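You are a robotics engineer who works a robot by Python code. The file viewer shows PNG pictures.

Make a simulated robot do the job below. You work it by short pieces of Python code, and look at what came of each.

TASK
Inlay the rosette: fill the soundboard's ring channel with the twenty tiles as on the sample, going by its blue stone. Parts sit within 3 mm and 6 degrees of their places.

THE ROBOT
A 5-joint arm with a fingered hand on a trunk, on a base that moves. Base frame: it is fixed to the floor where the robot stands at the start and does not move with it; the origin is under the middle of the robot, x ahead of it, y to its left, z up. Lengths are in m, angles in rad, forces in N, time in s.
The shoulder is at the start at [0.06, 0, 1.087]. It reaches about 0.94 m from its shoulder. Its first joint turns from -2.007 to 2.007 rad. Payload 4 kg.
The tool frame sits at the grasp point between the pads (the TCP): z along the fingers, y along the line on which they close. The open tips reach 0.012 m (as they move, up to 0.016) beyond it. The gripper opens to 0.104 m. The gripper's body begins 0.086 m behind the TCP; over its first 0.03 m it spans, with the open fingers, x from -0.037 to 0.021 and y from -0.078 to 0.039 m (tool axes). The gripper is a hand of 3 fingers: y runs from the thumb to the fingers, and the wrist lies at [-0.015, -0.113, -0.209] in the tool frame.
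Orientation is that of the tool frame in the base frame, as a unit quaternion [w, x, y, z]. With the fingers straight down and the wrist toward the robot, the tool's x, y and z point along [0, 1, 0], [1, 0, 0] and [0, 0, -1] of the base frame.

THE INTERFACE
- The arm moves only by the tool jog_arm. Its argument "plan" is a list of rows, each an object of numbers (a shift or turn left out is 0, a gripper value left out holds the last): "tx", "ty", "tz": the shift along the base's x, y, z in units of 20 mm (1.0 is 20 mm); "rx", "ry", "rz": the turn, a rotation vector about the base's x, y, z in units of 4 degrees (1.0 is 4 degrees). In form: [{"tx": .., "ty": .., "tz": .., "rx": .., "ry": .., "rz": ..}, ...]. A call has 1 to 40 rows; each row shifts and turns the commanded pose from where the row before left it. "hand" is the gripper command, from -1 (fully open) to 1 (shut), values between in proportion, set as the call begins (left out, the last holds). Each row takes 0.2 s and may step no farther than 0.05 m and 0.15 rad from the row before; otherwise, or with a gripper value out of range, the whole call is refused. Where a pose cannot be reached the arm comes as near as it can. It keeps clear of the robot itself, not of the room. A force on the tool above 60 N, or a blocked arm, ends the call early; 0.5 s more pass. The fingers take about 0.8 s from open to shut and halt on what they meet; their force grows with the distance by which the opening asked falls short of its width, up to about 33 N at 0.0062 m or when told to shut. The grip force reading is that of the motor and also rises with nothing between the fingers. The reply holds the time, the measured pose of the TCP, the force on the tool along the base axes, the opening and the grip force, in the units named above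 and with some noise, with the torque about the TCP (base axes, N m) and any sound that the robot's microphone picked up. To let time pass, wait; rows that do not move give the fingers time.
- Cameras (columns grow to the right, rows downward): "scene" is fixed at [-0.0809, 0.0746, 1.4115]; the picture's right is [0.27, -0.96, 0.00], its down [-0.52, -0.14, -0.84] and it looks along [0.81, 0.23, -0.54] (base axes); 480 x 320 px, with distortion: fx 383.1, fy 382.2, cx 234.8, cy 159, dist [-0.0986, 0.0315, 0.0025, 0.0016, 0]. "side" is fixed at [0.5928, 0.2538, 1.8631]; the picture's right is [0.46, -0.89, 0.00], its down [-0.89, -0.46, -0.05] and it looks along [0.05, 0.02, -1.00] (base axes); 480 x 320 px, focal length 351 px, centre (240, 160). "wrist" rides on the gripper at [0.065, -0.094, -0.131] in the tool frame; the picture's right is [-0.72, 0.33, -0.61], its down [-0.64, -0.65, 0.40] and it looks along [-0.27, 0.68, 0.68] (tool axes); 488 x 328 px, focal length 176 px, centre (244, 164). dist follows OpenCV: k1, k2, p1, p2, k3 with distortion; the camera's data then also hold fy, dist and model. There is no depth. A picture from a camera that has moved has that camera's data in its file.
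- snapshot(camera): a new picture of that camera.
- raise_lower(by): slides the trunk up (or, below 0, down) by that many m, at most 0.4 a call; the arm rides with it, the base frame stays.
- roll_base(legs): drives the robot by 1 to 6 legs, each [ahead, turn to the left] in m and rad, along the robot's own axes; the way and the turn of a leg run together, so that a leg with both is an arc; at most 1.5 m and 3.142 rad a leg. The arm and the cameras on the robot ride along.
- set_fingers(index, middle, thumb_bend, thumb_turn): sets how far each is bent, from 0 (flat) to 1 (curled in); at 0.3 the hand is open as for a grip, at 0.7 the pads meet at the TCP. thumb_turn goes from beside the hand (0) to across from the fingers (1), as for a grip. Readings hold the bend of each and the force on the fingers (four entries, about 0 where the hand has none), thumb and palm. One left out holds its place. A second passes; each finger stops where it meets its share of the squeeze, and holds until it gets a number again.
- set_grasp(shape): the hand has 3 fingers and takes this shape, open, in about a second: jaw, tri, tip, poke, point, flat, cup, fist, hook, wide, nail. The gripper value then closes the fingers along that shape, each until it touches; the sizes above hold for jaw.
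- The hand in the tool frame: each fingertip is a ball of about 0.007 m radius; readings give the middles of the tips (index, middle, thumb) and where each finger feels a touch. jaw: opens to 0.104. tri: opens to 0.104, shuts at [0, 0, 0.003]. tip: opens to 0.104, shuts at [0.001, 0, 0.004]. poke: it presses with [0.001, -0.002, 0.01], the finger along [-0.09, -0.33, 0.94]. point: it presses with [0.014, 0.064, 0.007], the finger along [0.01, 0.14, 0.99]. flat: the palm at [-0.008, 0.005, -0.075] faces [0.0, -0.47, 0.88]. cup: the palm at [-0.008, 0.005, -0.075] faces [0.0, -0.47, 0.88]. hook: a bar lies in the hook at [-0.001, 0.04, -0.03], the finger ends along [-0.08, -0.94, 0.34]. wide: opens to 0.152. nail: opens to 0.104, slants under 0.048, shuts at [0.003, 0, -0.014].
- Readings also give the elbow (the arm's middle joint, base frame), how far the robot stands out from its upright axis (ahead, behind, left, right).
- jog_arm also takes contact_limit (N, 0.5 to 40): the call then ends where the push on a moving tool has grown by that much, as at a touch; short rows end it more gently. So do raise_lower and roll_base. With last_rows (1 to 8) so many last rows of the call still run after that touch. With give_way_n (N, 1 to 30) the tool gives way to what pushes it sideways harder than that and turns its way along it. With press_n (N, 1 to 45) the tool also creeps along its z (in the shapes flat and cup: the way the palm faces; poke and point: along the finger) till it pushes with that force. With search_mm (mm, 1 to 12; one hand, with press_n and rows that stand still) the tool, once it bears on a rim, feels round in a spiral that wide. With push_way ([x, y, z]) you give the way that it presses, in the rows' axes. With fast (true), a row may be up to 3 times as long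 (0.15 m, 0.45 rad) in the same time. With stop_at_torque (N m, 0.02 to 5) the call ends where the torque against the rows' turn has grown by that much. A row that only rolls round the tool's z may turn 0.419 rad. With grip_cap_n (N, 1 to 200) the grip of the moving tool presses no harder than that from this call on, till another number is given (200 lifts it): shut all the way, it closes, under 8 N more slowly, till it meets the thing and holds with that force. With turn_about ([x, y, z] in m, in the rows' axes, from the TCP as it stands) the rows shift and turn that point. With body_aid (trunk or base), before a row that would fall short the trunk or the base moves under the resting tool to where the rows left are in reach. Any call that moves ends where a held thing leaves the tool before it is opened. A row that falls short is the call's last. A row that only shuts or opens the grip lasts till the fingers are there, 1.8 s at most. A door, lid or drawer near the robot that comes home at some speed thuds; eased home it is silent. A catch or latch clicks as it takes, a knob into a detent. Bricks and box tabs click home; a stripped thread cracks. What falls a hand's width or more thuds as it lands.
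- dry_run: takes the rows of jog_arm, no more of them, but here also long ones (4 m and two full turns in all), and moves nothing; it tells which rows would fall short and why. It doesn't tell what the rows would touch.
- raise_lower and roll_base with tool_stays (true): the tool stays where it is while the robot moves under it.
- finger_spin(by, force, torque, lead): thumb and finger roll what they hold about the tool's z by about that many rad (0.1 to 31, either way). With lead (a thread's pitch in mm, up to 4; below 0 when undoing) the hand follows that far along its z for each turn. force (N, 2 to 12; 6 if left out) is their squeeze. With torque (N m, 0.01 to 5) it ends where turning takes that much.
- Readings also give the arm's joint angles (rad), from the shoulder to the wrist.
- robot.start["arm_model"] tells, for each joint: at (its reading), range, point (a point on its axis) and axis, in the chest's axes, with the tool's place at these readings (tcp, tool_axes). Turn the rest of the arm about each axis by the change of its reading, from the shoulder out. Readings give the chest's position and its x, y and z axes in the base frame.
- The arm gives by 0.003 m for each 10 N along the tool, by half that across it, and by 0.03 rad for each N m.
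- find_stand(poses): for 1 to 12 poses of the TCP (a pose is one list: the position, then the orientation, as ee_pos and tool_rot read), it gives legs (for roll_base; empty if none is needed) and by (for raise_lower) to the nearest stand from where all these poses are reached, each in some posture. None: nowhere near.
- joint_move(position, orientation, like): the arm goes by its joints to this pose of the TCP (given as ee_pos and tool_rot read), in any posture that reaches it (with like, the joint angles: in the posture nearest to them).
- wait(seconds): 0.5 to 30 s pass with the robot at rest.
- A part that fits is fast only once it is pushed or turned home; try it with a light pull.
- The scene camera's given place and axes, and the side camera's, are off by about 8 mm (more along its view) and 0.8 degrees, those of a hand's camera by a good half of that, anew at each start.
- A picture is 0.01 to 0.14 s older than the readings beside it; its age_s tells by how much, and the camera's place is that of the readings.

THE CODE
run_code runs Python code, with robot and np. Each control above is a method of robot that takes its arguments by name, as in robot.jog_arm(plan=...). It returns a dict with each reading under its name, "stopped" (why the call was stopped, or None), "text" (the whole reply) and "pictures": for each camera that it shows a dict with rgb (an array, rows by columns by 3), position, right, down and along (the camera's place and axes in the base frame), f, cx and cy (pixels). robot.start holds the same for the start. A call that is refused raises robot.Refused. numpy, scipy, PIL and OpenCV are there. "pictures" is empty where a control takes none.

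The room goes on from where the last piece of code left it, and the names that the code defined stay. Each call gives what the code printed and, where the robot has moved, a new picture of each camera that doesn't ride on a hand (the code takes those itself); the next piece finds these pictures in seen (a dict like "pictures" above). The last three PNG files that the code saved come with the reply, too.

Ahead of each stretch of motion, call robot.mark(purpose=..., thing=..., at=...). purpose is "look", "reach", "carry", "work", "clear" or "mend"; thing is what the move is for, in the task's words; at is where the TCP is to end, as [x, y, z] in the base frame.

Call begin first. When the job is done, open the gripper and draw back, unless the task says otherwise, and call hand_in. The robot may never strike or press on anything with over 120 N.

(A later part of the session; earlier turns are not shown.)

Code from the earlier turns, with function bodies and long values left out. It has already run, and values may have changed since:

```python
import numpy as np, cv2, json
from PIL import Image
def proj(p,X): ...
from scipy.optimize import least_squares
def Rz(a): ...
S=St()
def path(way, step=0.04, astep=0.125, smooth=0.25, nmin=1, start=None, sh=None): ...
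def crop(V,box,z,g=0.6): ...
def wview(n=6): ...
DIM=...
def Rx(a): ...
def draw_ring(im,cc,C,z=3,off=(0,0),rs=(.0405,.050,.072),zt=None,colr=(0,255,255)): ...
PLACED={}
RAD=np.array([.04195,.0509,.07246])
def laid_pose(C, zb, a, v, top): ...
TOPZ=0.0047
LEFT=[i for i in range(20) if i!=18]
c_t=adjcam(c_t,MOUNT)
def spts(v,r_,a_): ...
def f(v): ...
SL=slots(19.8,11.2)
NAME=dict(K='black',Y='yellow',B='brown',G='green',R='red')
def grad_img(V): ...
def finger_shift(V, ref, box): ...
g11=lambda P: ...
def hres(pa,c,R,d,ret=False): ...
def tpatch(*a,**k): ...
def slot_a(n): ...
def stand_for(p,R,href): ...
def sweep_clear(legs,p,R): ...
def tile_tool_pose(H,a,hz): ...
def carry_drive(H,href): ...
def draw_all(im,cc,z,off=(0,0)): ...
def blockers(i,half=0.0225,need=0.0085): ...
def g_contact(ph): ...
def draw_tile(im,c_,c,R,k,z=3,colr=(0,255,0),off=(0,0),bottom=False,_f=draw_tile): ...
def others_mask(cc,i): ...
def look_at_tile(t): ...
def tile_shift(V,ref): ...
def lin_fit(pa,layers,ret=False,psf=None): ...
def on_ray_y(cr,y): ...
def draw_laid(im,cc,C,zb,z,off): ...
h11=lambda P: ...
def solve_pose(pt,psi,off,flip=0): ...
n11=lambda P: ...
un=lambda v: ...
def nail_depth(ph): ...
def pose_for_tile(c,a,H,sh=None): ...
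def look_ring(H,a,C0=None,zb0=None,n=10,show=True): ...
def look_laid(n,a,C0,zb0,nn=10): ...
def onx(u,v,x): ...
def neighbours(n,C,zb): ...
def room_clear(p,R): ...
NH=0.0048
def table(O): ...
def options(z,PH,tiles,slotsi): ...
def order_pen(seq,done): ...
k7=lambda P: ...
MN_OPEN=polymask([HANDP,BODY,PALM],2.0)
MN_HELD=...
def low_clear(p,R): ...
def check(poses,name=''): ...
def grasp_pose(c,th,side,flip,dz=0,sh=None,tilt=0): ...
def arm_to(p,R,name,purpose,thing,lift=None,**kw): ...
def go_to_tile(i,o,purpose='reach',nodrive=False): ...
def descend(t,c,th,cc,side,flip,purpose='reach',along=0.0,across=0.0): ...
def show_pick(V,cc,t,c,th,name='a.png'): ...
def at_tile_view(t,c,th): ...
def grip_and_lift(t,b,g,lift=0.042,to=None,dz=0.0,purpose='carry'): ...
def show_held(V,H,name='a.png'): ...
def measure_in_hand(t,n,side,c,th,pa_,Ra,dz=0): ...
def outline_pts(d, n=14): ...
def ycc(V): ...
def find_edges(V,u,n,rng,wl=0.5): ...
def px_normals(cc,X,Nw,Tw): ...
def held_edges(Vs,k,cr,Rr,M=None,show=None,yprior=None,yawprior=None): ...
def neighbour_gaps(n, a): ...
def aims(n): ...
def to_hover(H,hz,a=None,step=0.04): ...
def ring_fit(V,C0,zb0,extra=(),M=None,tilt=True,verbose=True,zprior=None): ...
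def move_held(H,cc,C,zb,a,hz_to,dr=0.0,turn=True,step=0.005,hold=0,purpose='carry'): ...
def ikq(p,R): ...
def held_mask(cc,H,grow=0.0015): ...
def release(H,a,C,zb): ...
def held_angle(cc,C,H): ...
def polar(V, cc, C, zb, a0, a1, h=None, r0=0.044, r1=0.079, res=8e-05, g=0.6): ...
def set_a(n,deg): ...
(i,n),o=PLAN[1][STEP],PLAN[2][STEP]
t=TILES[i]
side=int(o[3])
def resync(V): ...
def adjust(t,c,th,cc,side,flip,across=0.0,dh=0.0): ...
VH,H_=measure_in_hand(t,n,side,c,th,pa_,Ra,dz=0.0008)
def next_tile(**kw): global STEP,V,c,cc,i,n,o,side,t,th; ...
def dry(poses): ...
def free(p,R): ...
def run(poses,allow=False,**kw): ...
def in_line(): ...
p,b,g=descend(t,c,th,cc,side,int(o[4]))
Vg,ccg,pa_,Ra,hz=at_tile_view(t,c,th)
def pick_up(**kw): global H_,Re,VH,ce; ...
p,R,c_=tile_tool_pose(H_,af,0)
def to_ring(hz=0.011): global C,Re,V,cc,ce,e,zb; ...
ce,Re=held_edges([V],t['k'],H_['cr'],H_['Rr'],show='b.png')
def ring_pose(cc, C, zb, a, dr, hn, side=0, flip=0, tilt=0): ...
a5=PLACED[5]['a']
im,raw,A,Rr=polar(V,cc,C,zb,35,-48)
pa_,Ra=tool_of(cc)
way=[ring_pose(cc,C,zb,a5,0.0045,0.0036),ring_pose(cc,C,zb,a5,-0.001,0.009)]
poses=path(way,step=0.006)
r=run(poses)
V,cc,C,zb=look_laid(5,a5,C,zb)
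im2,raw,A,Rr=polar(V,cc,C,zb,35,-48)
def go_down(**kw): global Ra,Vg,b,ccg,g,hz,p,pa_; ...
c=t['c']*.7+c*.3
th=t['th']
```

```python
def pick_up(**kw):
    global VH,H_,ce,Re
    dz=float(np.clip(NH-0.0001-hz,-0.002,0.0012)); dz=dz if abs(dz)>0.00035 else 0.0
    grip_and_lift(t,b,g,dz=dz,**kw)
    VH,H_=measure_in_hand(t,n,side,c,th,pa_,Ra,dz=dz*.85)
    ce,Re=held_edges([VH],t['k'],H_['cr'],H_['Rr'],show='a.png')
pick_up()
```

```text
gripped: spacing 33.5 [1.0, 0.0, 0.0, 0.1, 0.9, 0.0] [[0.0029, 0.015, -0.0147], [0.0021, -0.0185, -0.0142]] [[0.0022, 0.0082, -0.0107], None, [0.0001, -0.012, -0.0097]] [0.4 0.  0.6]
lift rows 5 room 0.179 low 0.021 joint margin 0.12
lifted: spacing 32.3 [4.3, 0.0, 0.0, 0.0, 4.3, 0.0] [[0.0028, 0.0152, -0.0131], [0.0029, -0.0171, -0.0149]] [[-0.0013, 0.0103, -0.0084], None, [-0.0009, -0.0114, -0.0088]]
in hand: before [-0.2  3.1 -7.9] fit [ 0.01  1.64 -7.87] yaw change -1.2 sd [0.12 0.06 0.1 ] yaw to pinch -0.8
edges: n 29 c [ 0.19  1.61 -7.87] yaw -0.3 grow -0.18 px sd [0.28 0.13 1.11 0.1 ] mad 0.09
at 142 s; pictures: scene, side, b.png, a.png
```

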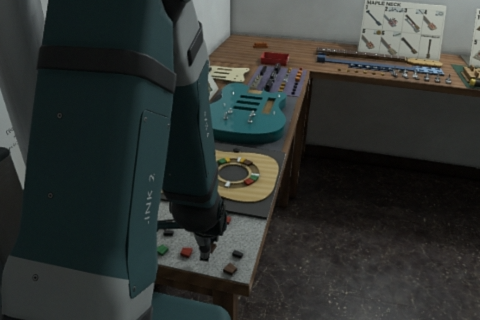

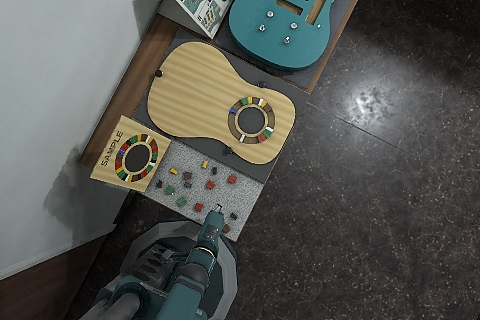

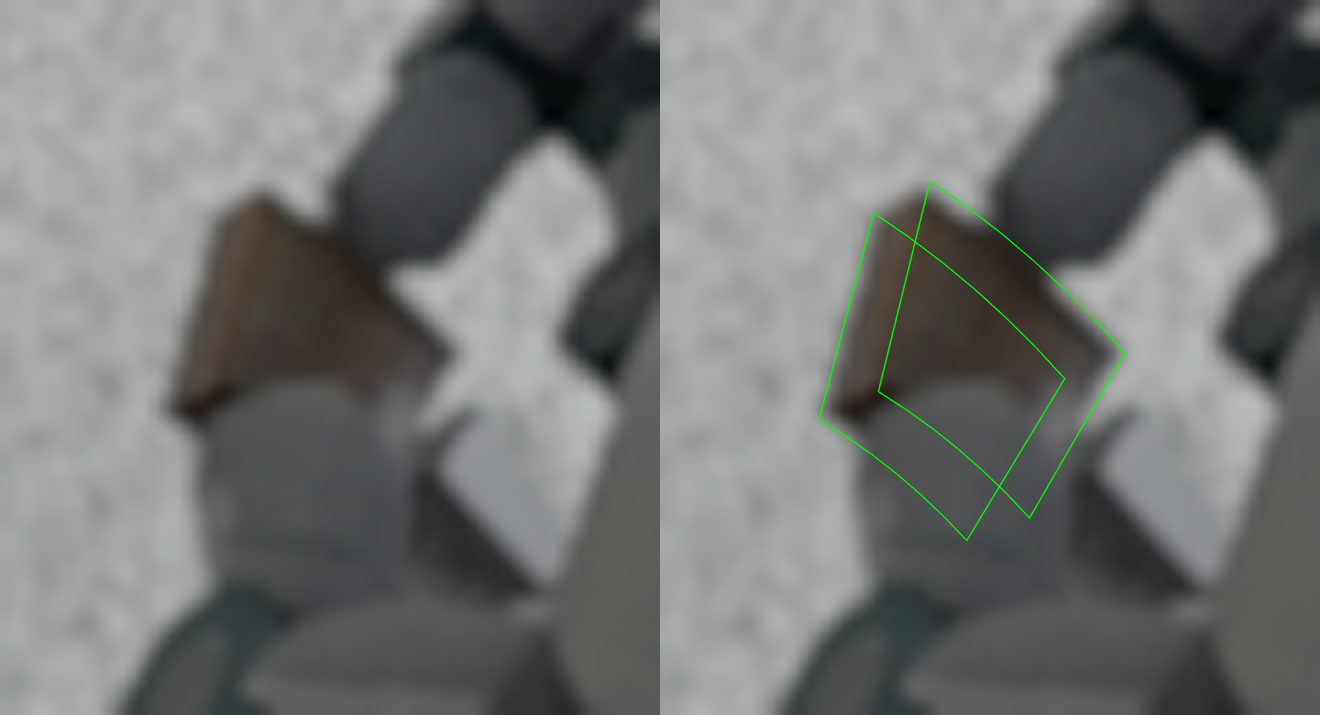

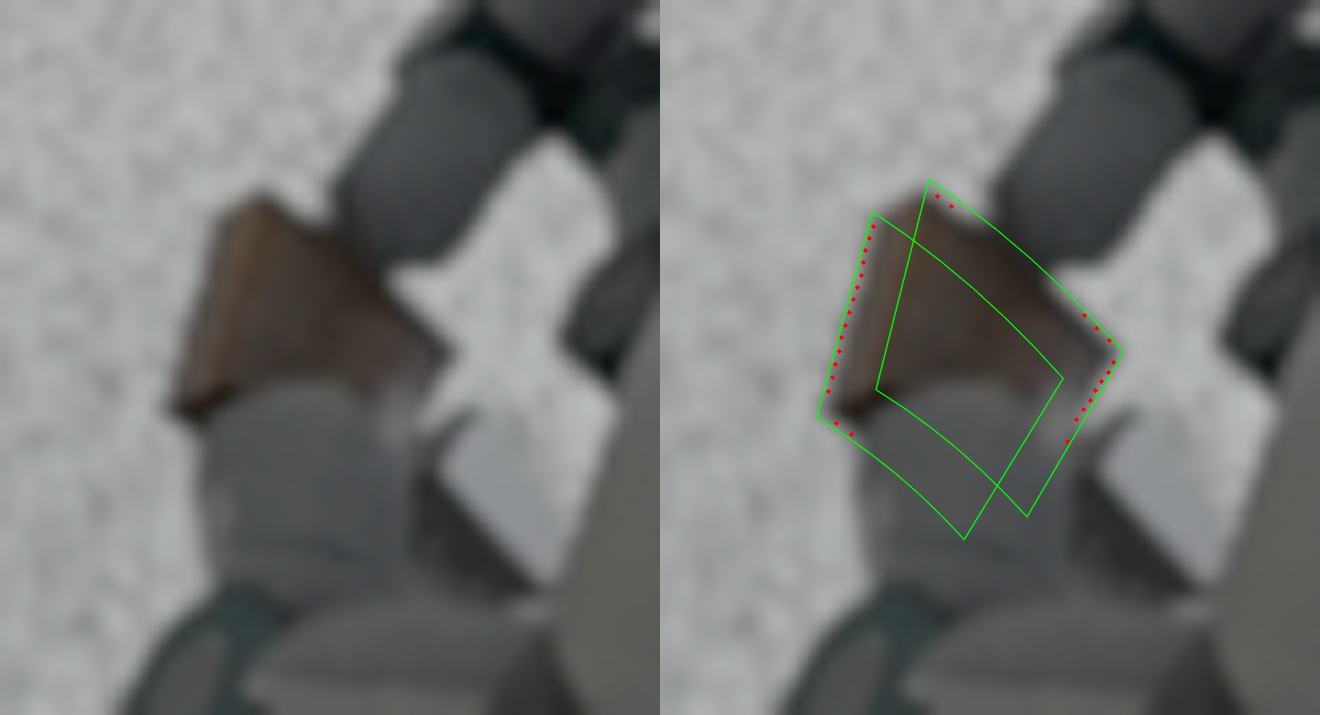

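```python
def grip_and_lift(t,b,g,lift=0.042,to=None,dz=0.0,purpose='carry'):
    nm=NAME[t['col']]+' tile'; p=S.cp+[0,0,dz]
    r=run([(p,S.cR)]*2,hand=1,grip_cap_n=5)
    if 0.1<min(r['finger forces'][0],r['finger forces'][4])<3: r=run([(p,S.cR)])
    sep=S.tips[0,1]-S.tips[2,1]; print('gripped: spacing %.1f'%(sep*1e3),r['finger forces'],r['fingertips'][::2],r.get('touch'),S.F)
    assert 0.029<sep<0.038 and min(r['finger forces'][0],r['finger forces'][4])>2,'bad grip'
    top=S.cp+[0,0,lift]
    way=[(top,b,g)] if to is None else [(S.cp+[0,0,lift*.7],b,g),(np.r_[to,top[2]],b,g)]
    poses=path(way,step=0.014 if to is None else 0.022); check(poses,'lift')
    robot.mark(purpose=purpose,thing=nm,at=poses[-1][0].tolist())
    r=run(poses); sep=S.tips[0,1]-S.tips[2,1]; print('lifted: spacing %.1f'%(sep*1e3),r['finger forces'],r['fingertips'][::2],r.get('touch'))
    LEFT.remove(t['i']); return r
H_['cr'],H_['Rr']=(ce+H_['cr'])/2,Re
a1,af=aims(n); print(np.degrees([a1,af]),neighbour_gaps(n,af)); resync(VH)
carry_drive(H_,np.degrees(o[1])); VH2=wview(6); resync(VH2)
to_ring(0.013)
```

```text
[14.7964 14.7964] [np.float64(1.3260826717516727), np.float64(1.3260826717516736)]
legs [[0.141, 0.287]] end [0.044 0.147] -71.9 clear 0.059 margin 0.27 cost 0.3
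h -71.49483170307667 hand clearance 0.1986356867103813
drove: off by mm [ 0.3 -4.1] deg -0.9 stopped None
[4.3, 0.0, 0.0, 0.1, 4.3, 0.0] [[0.0028, 0.0152, -0.0131], [-0.0081, -0.0038, -0.0566], [0.0029, -0.0171, -0.0149]]
tile roll -0.2 deg
carry rows 11 room 0.052 low 0.043 joint margin 0.18
[4.1, 0.1, 0.0, 0.0, 4.1, 0.1] [[0.003, 0.0148, -0.0141], [0.003, -0.016, -0.0155]] [[-0.001, 0.0097, -0.0079], None, [-0.0012, -0.0121, -0.007]]
ring [754.32 295.38 817.74  -0.21  -0.01] n 310 mad 0.097 sd [0.04 0.03 0.15 0.09 0.12]
tile off: radial 1.75 tang 1.56 mm, yaw 0.0 deg, bottom over board 10.21 mm, tilt [-0.1 -0.4]
edges: n 28 c [-0.03  1.58 -7.87] yaw 3.4 grow 0.11 px sd [0.45 0.17 1.54 0.12] mad 0.09
at 146 s; pictures: scene, side, a.png, b.png
```

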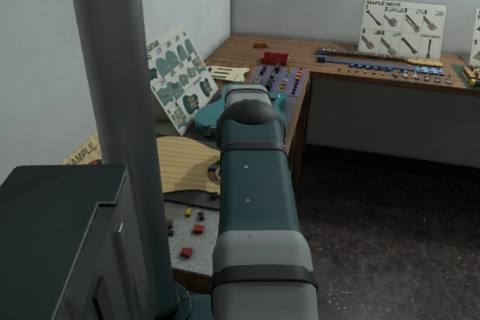

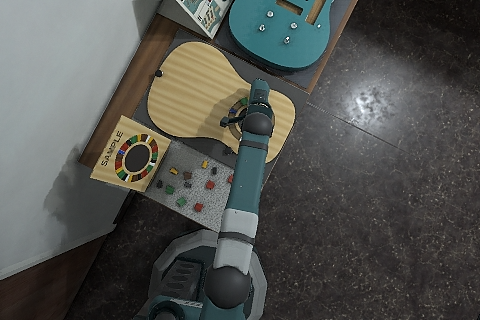

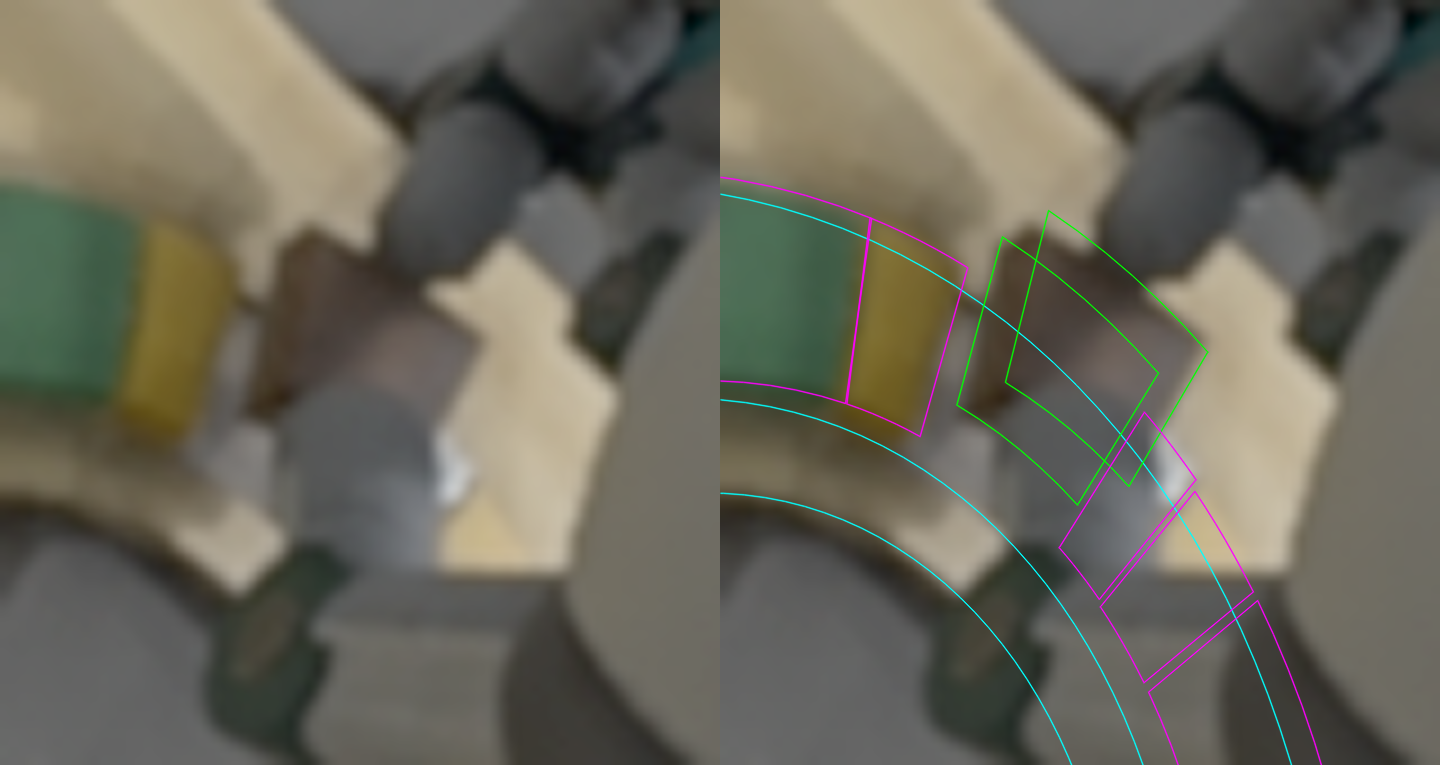

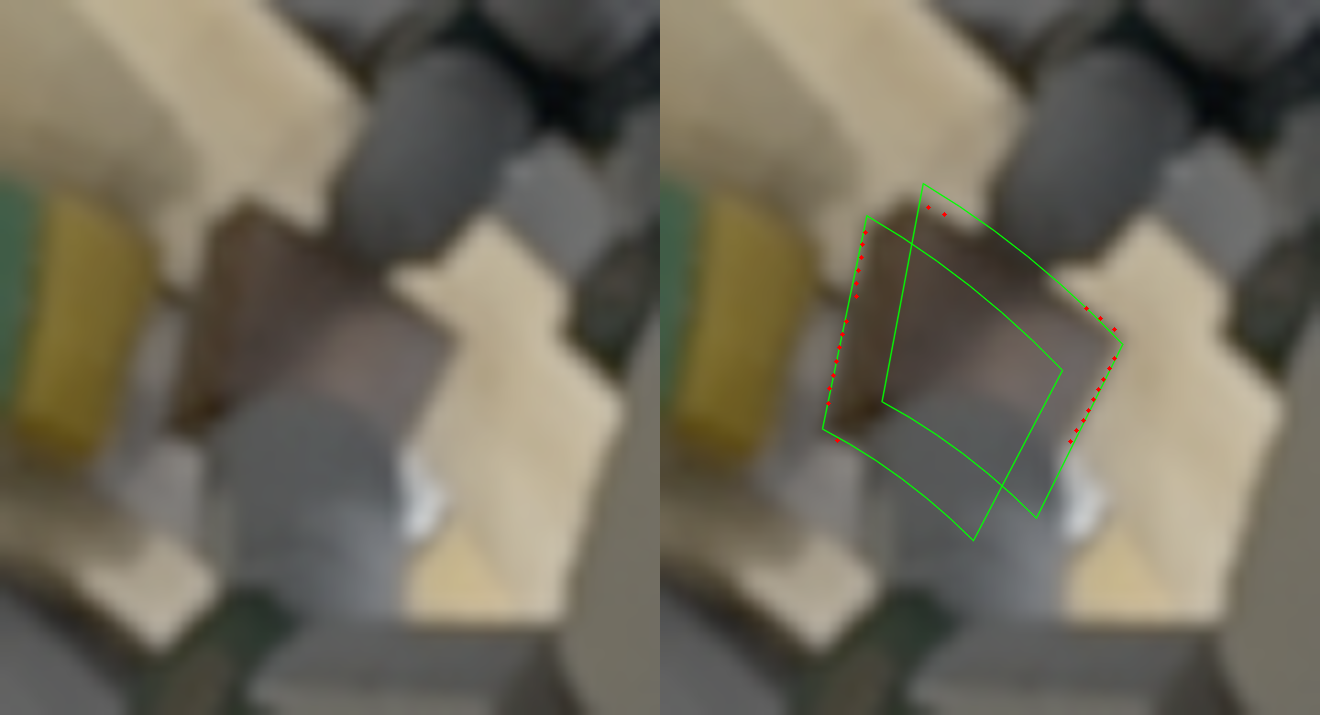

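```python
def held_edges2(Vs,k,cr,Rr,M=None,show=None,sig=(1.5,1.5,4,5,0.3,0.25)):
    # as held_edges, with roll about the pinch and height free; priors sig: x,y mm, yaw, roll deg, z mm, grow px
    d=DIM[k]; P,N=outline_pts(d); M=MN_HELD if M is None else M; x=np.zeros(6); cc=c_t; sig=np.array(sig); x0=np.array([0,0,0,0,0,-.2])
    un=lambda v:(cr+Rr@np.array([v[0],v[1],v[4]])/1e3,Rr@Rz(np.radians(v[2]))@Rx(np.radians(v[3])))
    for rng in(3,2,1.6):
        c,R=un(x); Nw=np.c_[N,0*N[:,0]]@R.T; front=np.sum(Nw*(cc['position']-(np.c_[P,0*P[:,0]]@R.T+c)),1)>0
        L=np.c_[P,np.where(front,-1,1)*(d[3]/2-.0002)]; u,n=px_normals(cc,L@R.T+c,Nw,np.cross(Nw,R[:,2]))
        ok0=np.min([M[(u+s_*n)[:,1].astype(int),(u+s_*n)[:,0].astype(int)] for s_ in(-1,0,1)],0)>.7; ob=[]
        for V in Vs:
            q,g,ok=find_edges(V,u+x[5]*n,n,rng); ok&=ok0&(g>3.5); ob.append((L[ok],q[ok],n[ok],np.minimum(g[ok]/12,1)))
        Lo,q,no,w=[np.concatenate(z) for z in zip(*ob)]
        def f(v):
            c,R=un(v); return np.r_[w*(np.sum((proj(cc,Lo@R.T+c)-q)*no,1)+v[5]),(v-x0)/sig*.3]
        r=least_squares(f,x,loss='cauchy',f_scale=.5); x=r.x
    c,R=un(x); sd_=np.sqrt(np.diag(np.linalg.inv(r.jac.T@r.jac)))*.4
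    print('edges2: n',len(q),'c',(c*1e3).round(2),'yaw %.1f roll %.1f grow %.2f px'%(x[2],x[3],x[5]),'sd',sd_.round(2),'rms %.2f'%r.fun.std())
    if show:
        bx=(222,162,282,227); im=crop(Vs[-1],bx,11); im2=im.copy(); draw_tile(im2,cc,c,R,k,11,off=bx[:2],bottom=True)
        for qq in ob[-1][1]: cv2.circle(im2,tuple(((qq-bx[:2])*11).astype(int).tolist()),2,(255,0,0),-1)
        Image.fromarray(np.hstack([im,im2])).save(show)
    return c,R
held_edges2([VH],t['k'],H_['cr'],H_['Rr']); held_edges2([VH2],t['k'],H_['cr'],H_['Rr'])
ce,Re=held_edges2([V],t['k'],H_['cr'],H_['Rr'],show='b.png')
bx=(215,160,290,235); Image.fromarray(np.hstack([crop(Vv,bx,6) for Vv in(VH,VH2,V)])).save('a.png')
```

```text
edges2: n 29 c [ 0.24  1.59 -7.85] yaw -0.9 roll -3.0 grow -0.29 px sd [0.37 0.24 1.15 2.24 0.39 0.11] rms 0.09
edges2: n 30 c [ 0.07  1.68 -7.88] yaw -0.6 roll -3.3 grow -0.11 px sd [0.38 0.23 1.13 2.16 0.39 0.1 ] rms 0.11
edges2: n 29 c [-0.02  1.26 -7.86] yaw 2.1 roll -9.1 grow -0.19 px sd [0.37 0.24 1.26 2.37 0.39 0.09] rms 0.12
at 146 s; pictures: b.png, a.png
```

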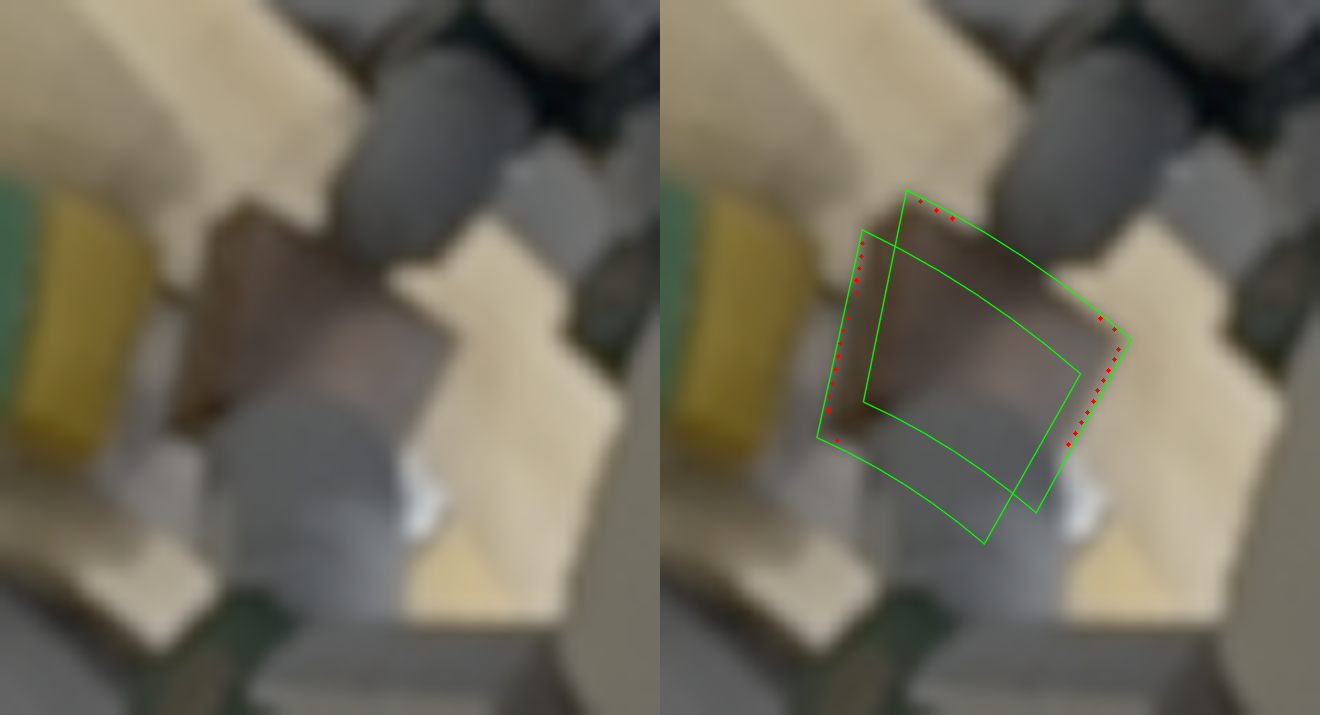

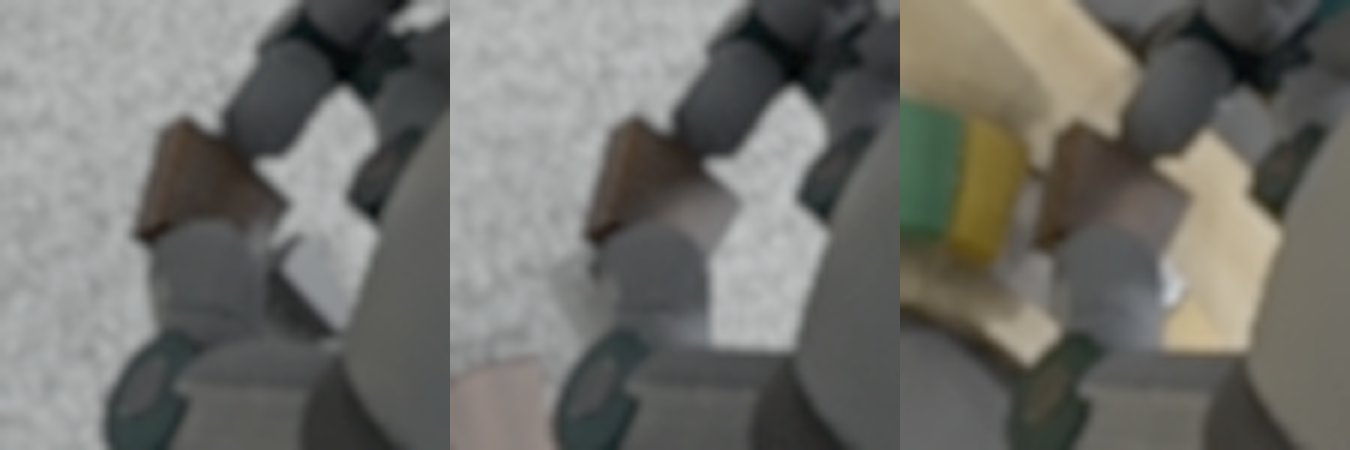

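```python
H_['cr'],H_['Rr']=ce,Re@Rx(np.radians(2))
move_held(H_,cc,C,zb,af,0.007,dr=0.0012); V,cc,C,zb,e=look_ring(H_,af,C,zb)
ce,Re=held_edges2([V],t['k'],H_['cr'],H_['Rr'],show='b.png')
```

```text
tile off: radial 0.19 tang 1.43 mm, yaw 2.1 deg, bottom over board 10.21 mm, tilt [-0.1 -7.5]
moved 3 rows; F [ 0.1  0.3 -0.2] [4.0, 0.0, 0.0, 0.0, 4.1, 0.1] [[0.003, 0.0148, -0.0141], [0.003, -0.016, -0.0155]] [[-0.0008, 0.0106, -0.0076], None, [-0.0013, -0.0103, -0.0074]]
ring [754.13 294.89 818.63  -0.15   0.09] n 301 mad 0.108 sd [0.05 0.03 0.19 0.11 0.16]
tile off: radial 1.96 tang -0.30 mm, yaw -0.1 deg, bottom over board 9.80 mm, tilt [-0.2 -6. ]
edges2: n 29 c [-0.05  1.26 -7.87] yaw 0.5 roll -2.2 grow -0.15 px sd [0.35 0.2  1.23 2.24 0.39 0.09] rms 0.08
at 147 s; pictures: scene, side, a.png, b.png
```

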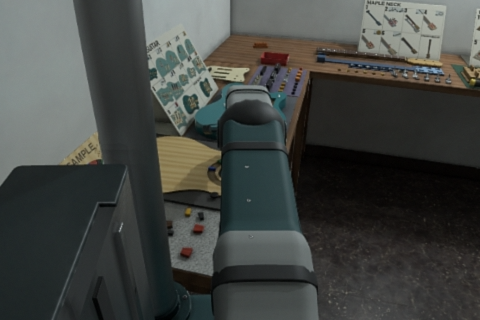

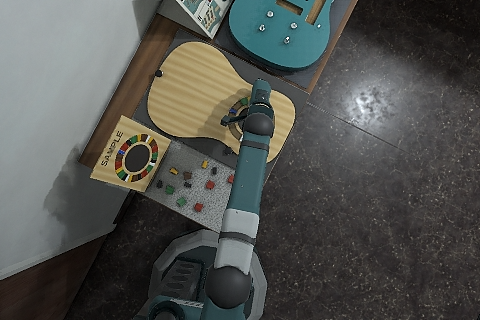

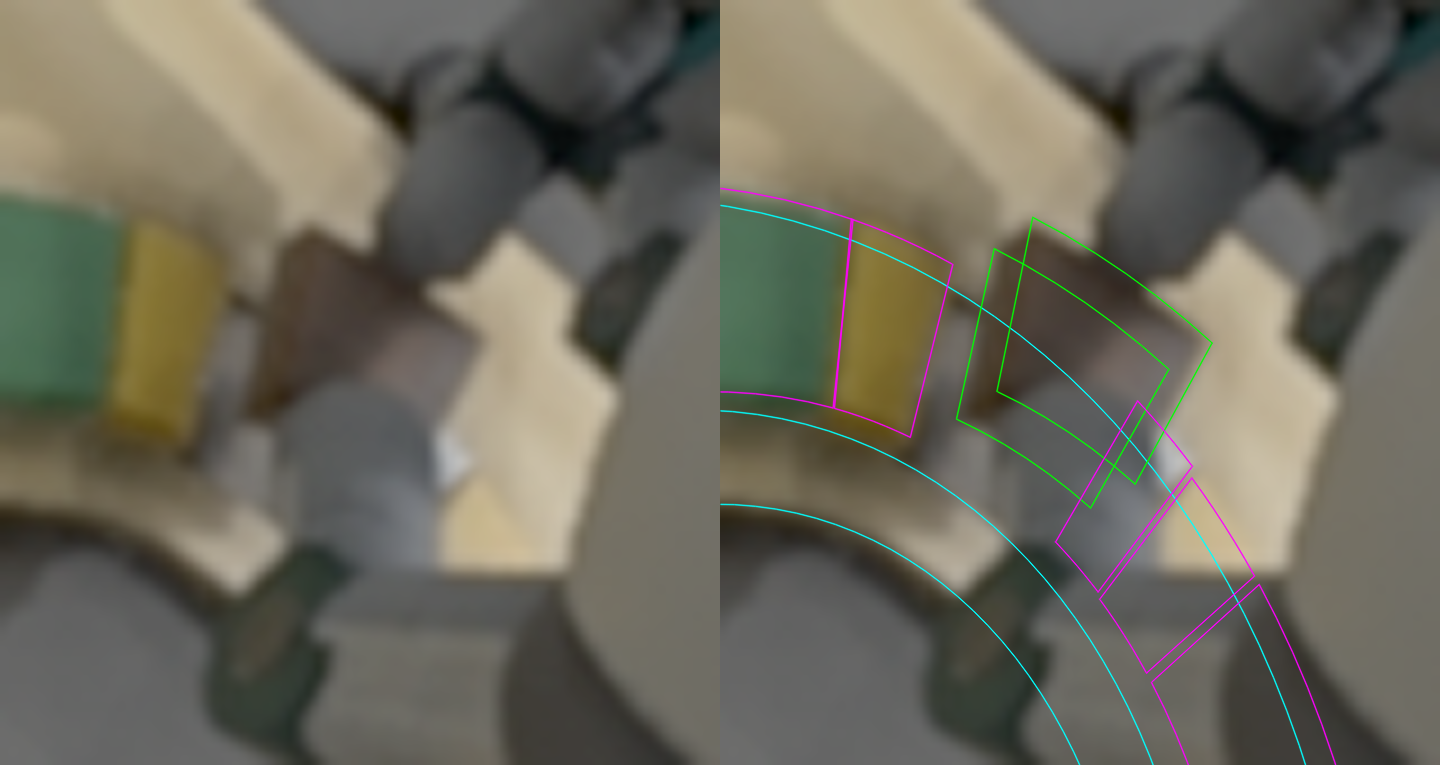

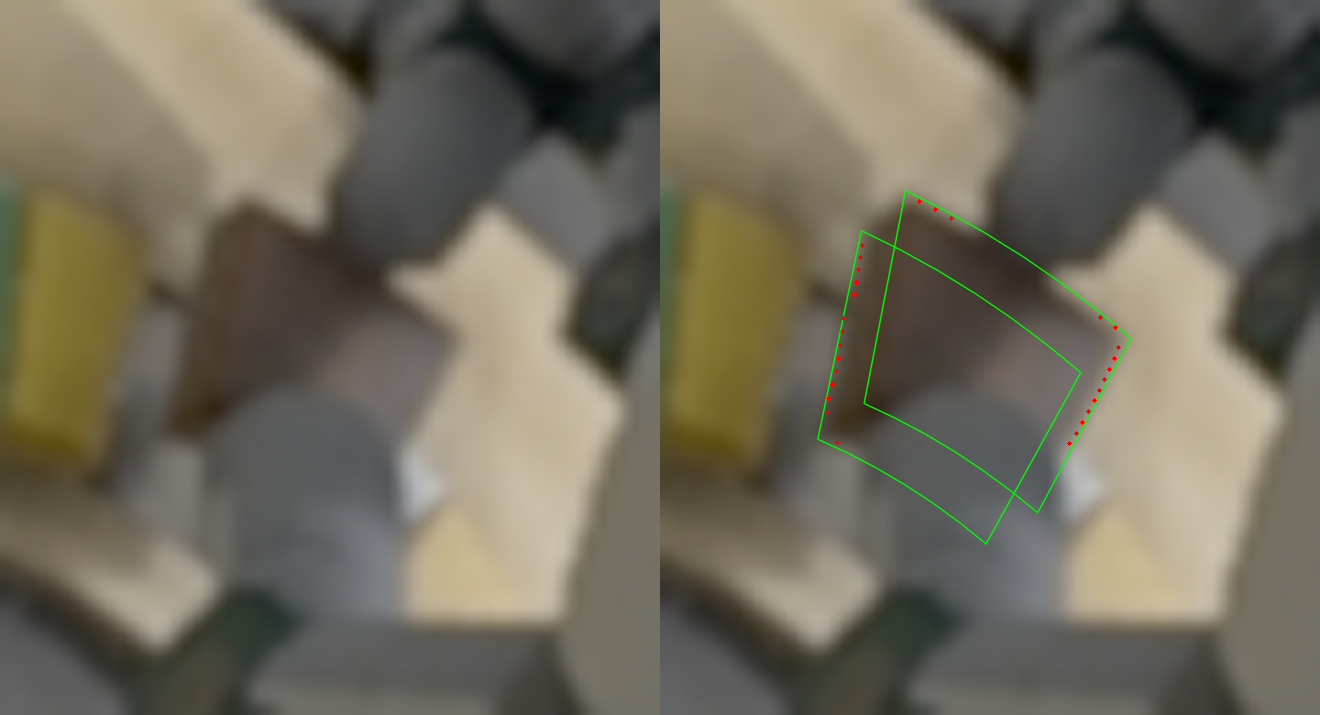

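```python
move_held(H_,cc,C,zb,af,0.0018,dr=0.0007,turn=False); V,cc,C,zb,e=look_ring(H_,af,C,zb)
ce,Re=held_edges2([V],t['k'],H_['cr'],H_['Rr'],show='b.png')
```

```text
tile off: radial 1.26 tang -0.30 mm, yaw -0.1 deg, bottom over board 9.80 mm, tilt [-0.2 -6. ]
moved 3 rows; F [-0.5  0.3 -0.4] [3.9, 0.0, 0.0, 0.0, 4.0, 0.1] [[0.003, 0.0148, -0.0141], [0.003, -0.016, -0.0155]] [[-0.0016, 0.0102, -0.0079], None, [-0.0007, -0.0111, -0.0068]]
ring [753.94 296.07 819.06  -0.06   0.04] n 296 mad 0.133 sd [0.05 0.03 0.16 0.09 0.13]
tile off: radial 0.31 tang 0.24 mm, yaw 0.0 deg, bottom over board 2.29 mm, tilt [-0.  -5.9]
edges2: n 28 c [-0.17  1.56 -7.9 ] yaw -0.4 roll -0.9 grow -0.18 px sd [0.42 0.2  1.26 3.05 0.39 0.11] rms 0.14
at 148 s; pictures: scene, side, a.png, b.png
```

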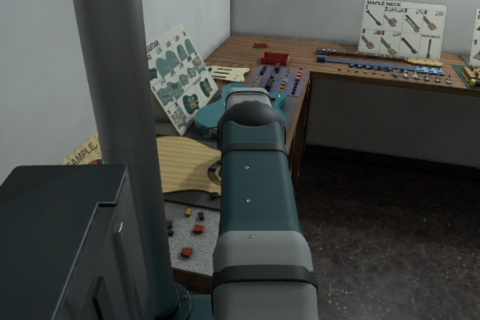

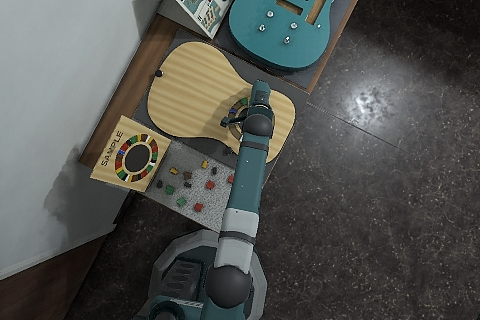

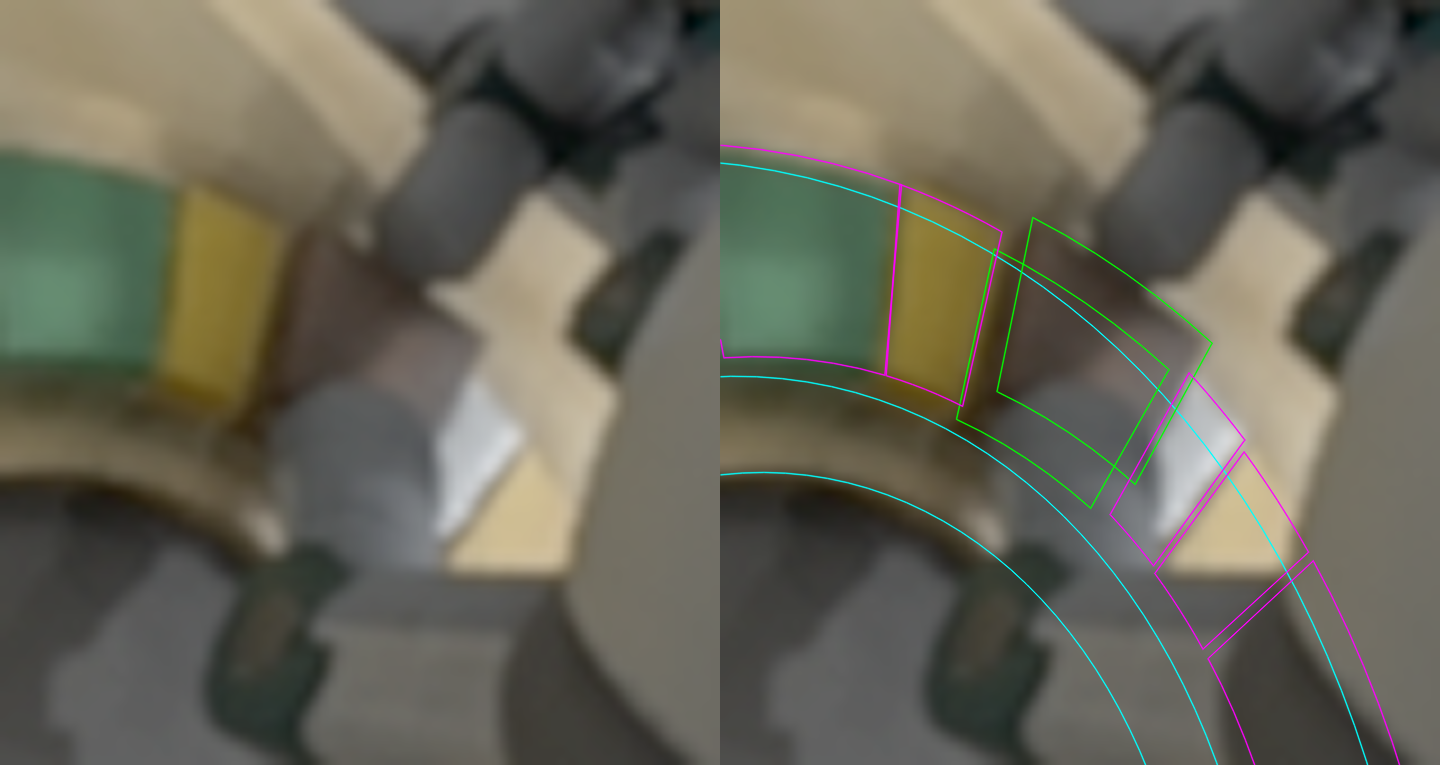

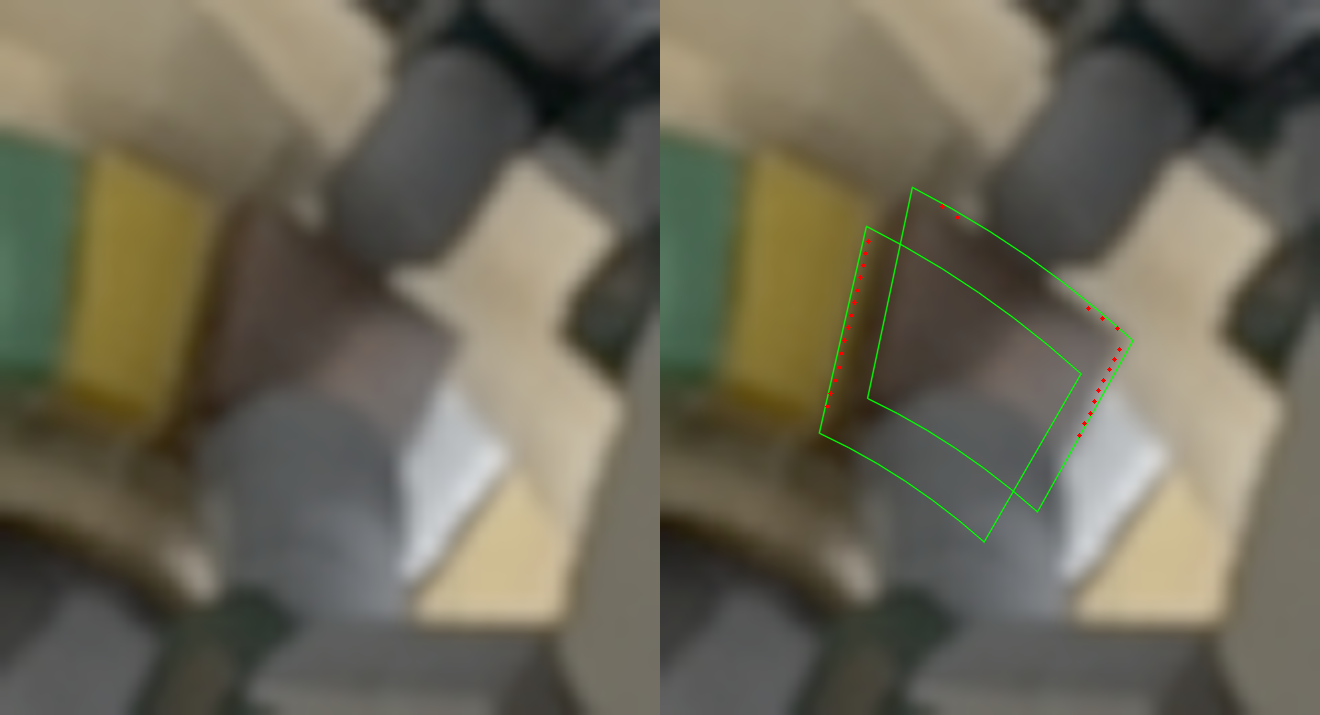

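```python
H_['cr'][1]=0.0014
move_held(H_,cc,C,zb,af,-0.0021,turn=False); V,cc,C,zb,e=look_ring(H_,af,C,zb)
```

```text
tile off: radial 0.45 tang 0.24 mm, yaw 0.0 deg, bottom over board 2.29 mm, tilt [-0.  -5.9]
moved 3 rows; F [ 0.  -0.1  0. ] [4.1, 0.0, 0.1, 0.1, 4.2, 0.0] [[0.003, 0.0148, -0.0141], [0.003, -0.016, -0.0155]] [[-0.001, 0.0107, -0.0073], None, [-0.0012, -0.0119, -0.0079]]
ring [754.08 297.01 818.88  -0.06   0.  ] n 291 mad 0.131 sd [0.05 0.03 0.14 0.09 0.12]
tile off: radial -0.27 tang 0.37 mm, yaw 0.0 deg, bottom over board -1.92 mm, tilt [-0.  -5.9]
at 150 s; pictures: scene, side, a.png
```

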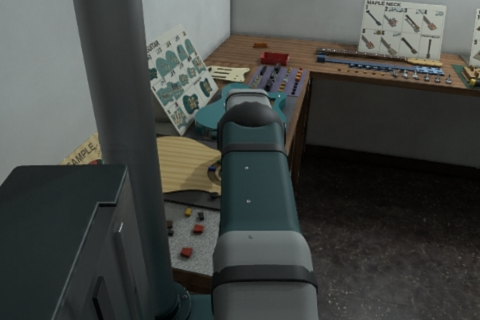

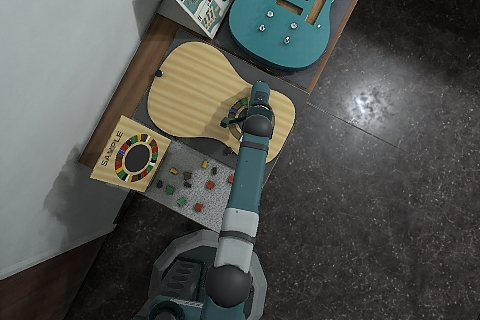

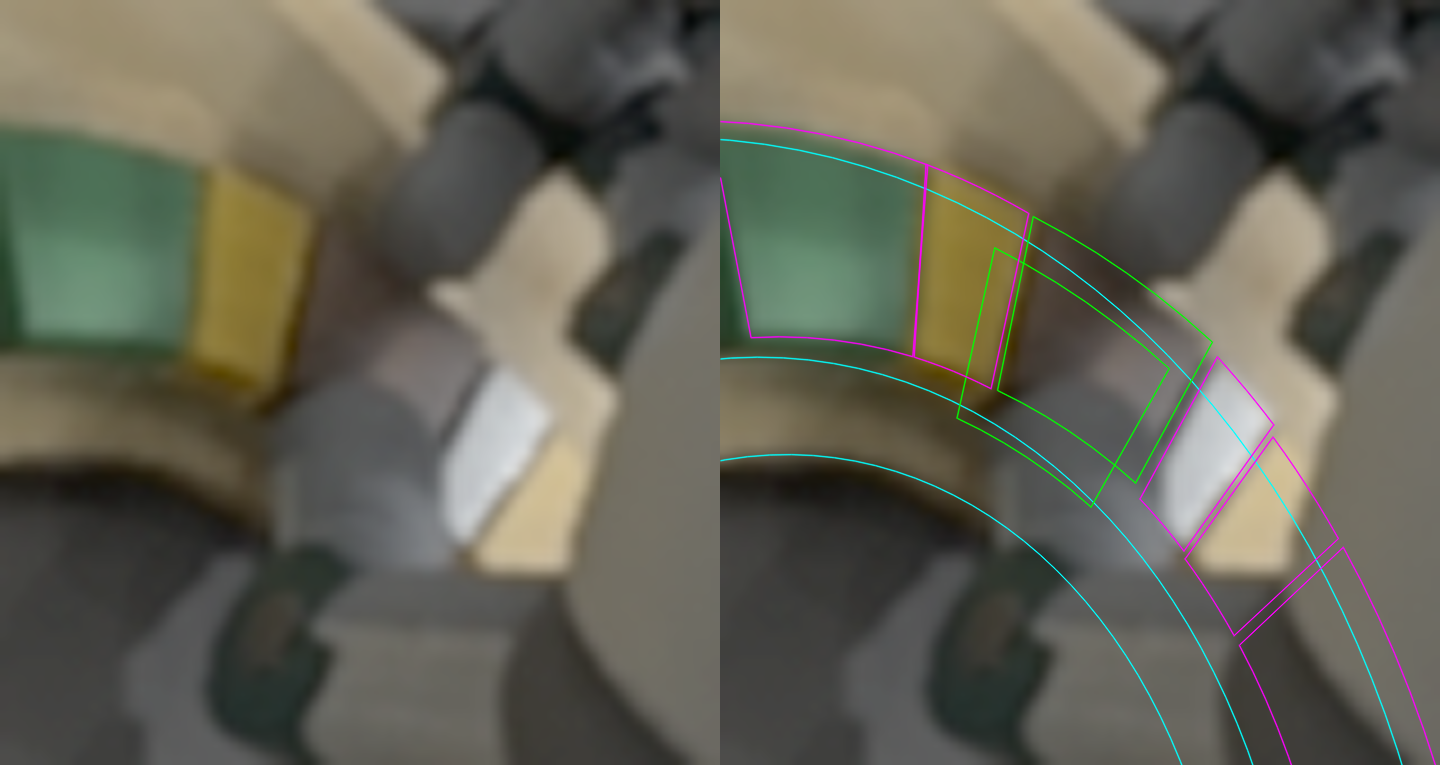

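```python
V,cc,C,zb=release(H_,held_angle(cc,C,H_),C,zb); print(np.degrees(PLACED[4]['a']))
im,raw,A,Rr=polar(V,cc,C,zb,62,-22); Image.fromarray(im).save('b.png')
```

```text
opened [-0.4 -0.6 -0.6] [0.0, 0.0, 0.0, 0.0, 0.0, 0.0]
ring [754.01 296.87 818.81  -0.09   0.01] n 290 mad 0.131 sd [0.04 0.03 0.15 0.09 0.12]
15.13968729802042
at 151 s; pictures: scene, side, a.png, b.png
```

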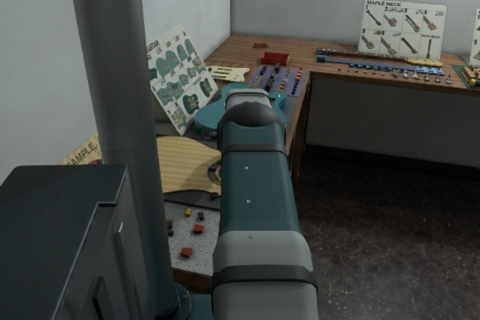

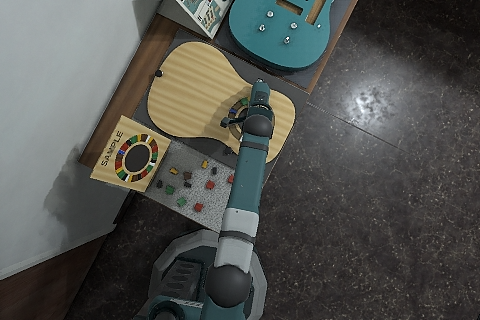

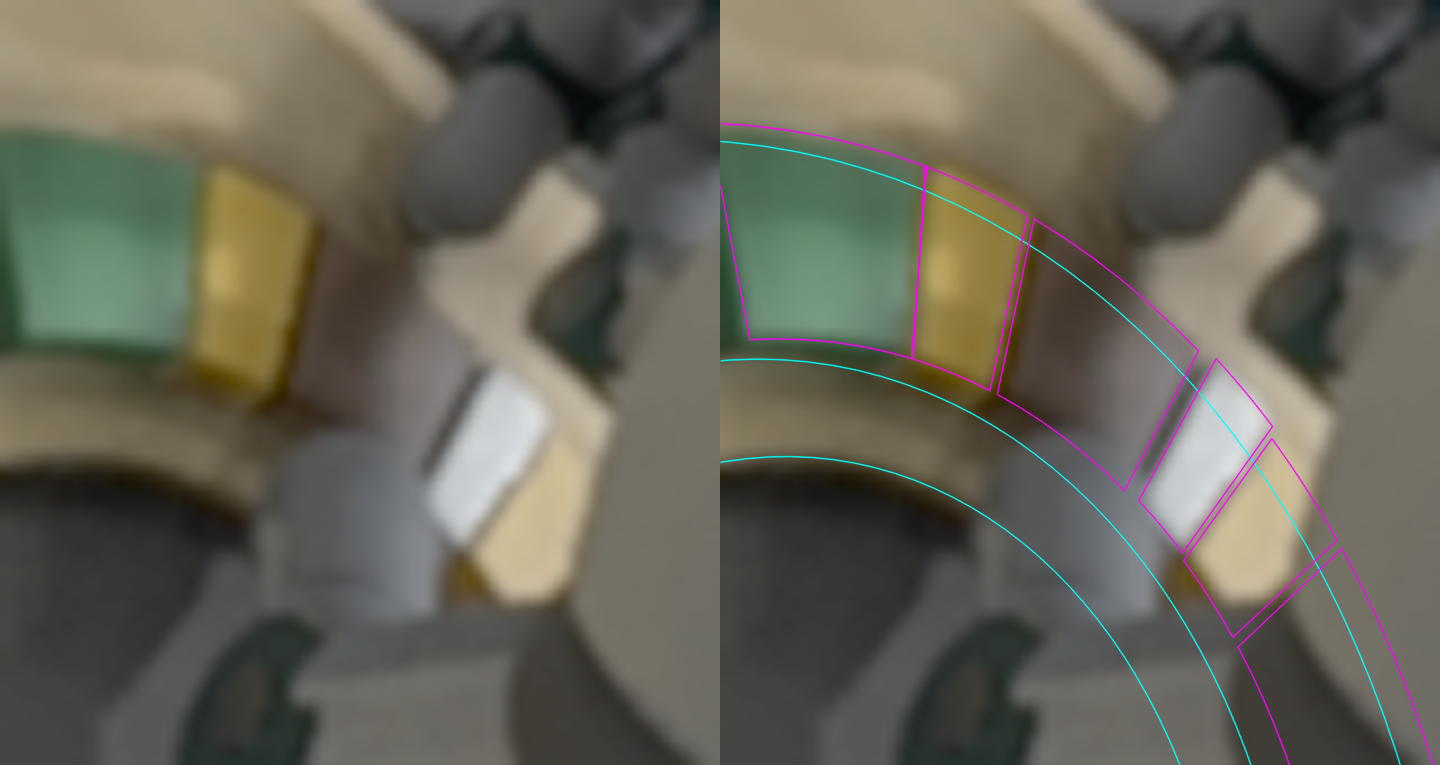

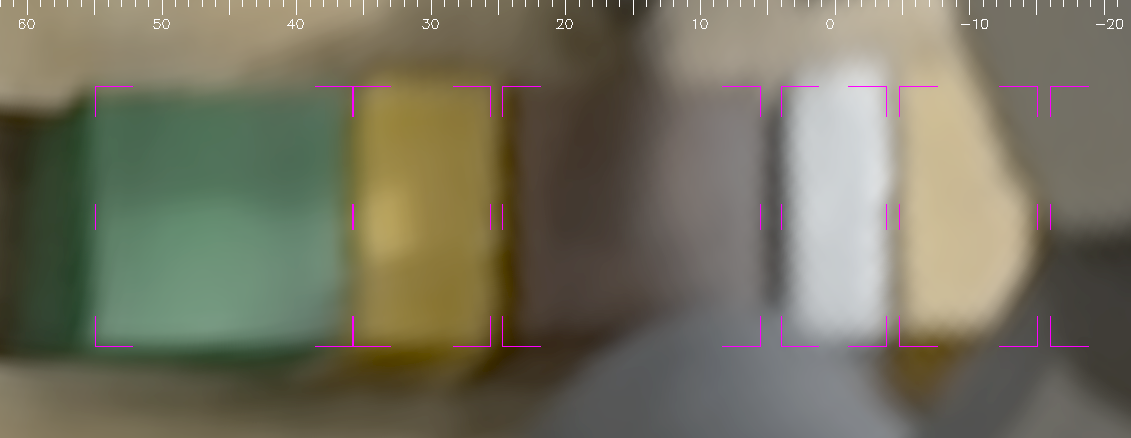

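```python
set_a(4,14.6)
def draw_hyp(V,cc,C,zb,n,bx,z=18,vs=([0.3,0,0,0,0],[-0.1,0,0,1.65,-1.6]),name='a.png'):
    im=crop(V,bx,z); outs=[]
    for v in vs:
        im2=im.copy(); c_,R_=laid_pose(C,zb,PLACED[n]['a'],np.array(v,float),TOPZ); draw_tile(im2,cc,c_,R_,SL[n]['k'],z,(255,0,255),off=bx[:2]); draw_ring(im2,cc,C,z,bx[:2],RAD,zb); outs.append(im2)
    Image.fromarray(np.hstack(outs)).save(name)
V=wview(20); C,zb,cc=ring_fit(V,C,zb,M=MN_OPEN*MN_HELD)
draw_hyp(V,cc,C,zb,5,(248,190,288,230))
```

```text
ring [754.01 296.87 818.81  -0.09   0.01] n 290 mad 0.128 sd [0.04 0.03 0.15 0.09 0.12]
at 151 s; pictures: a.png
```

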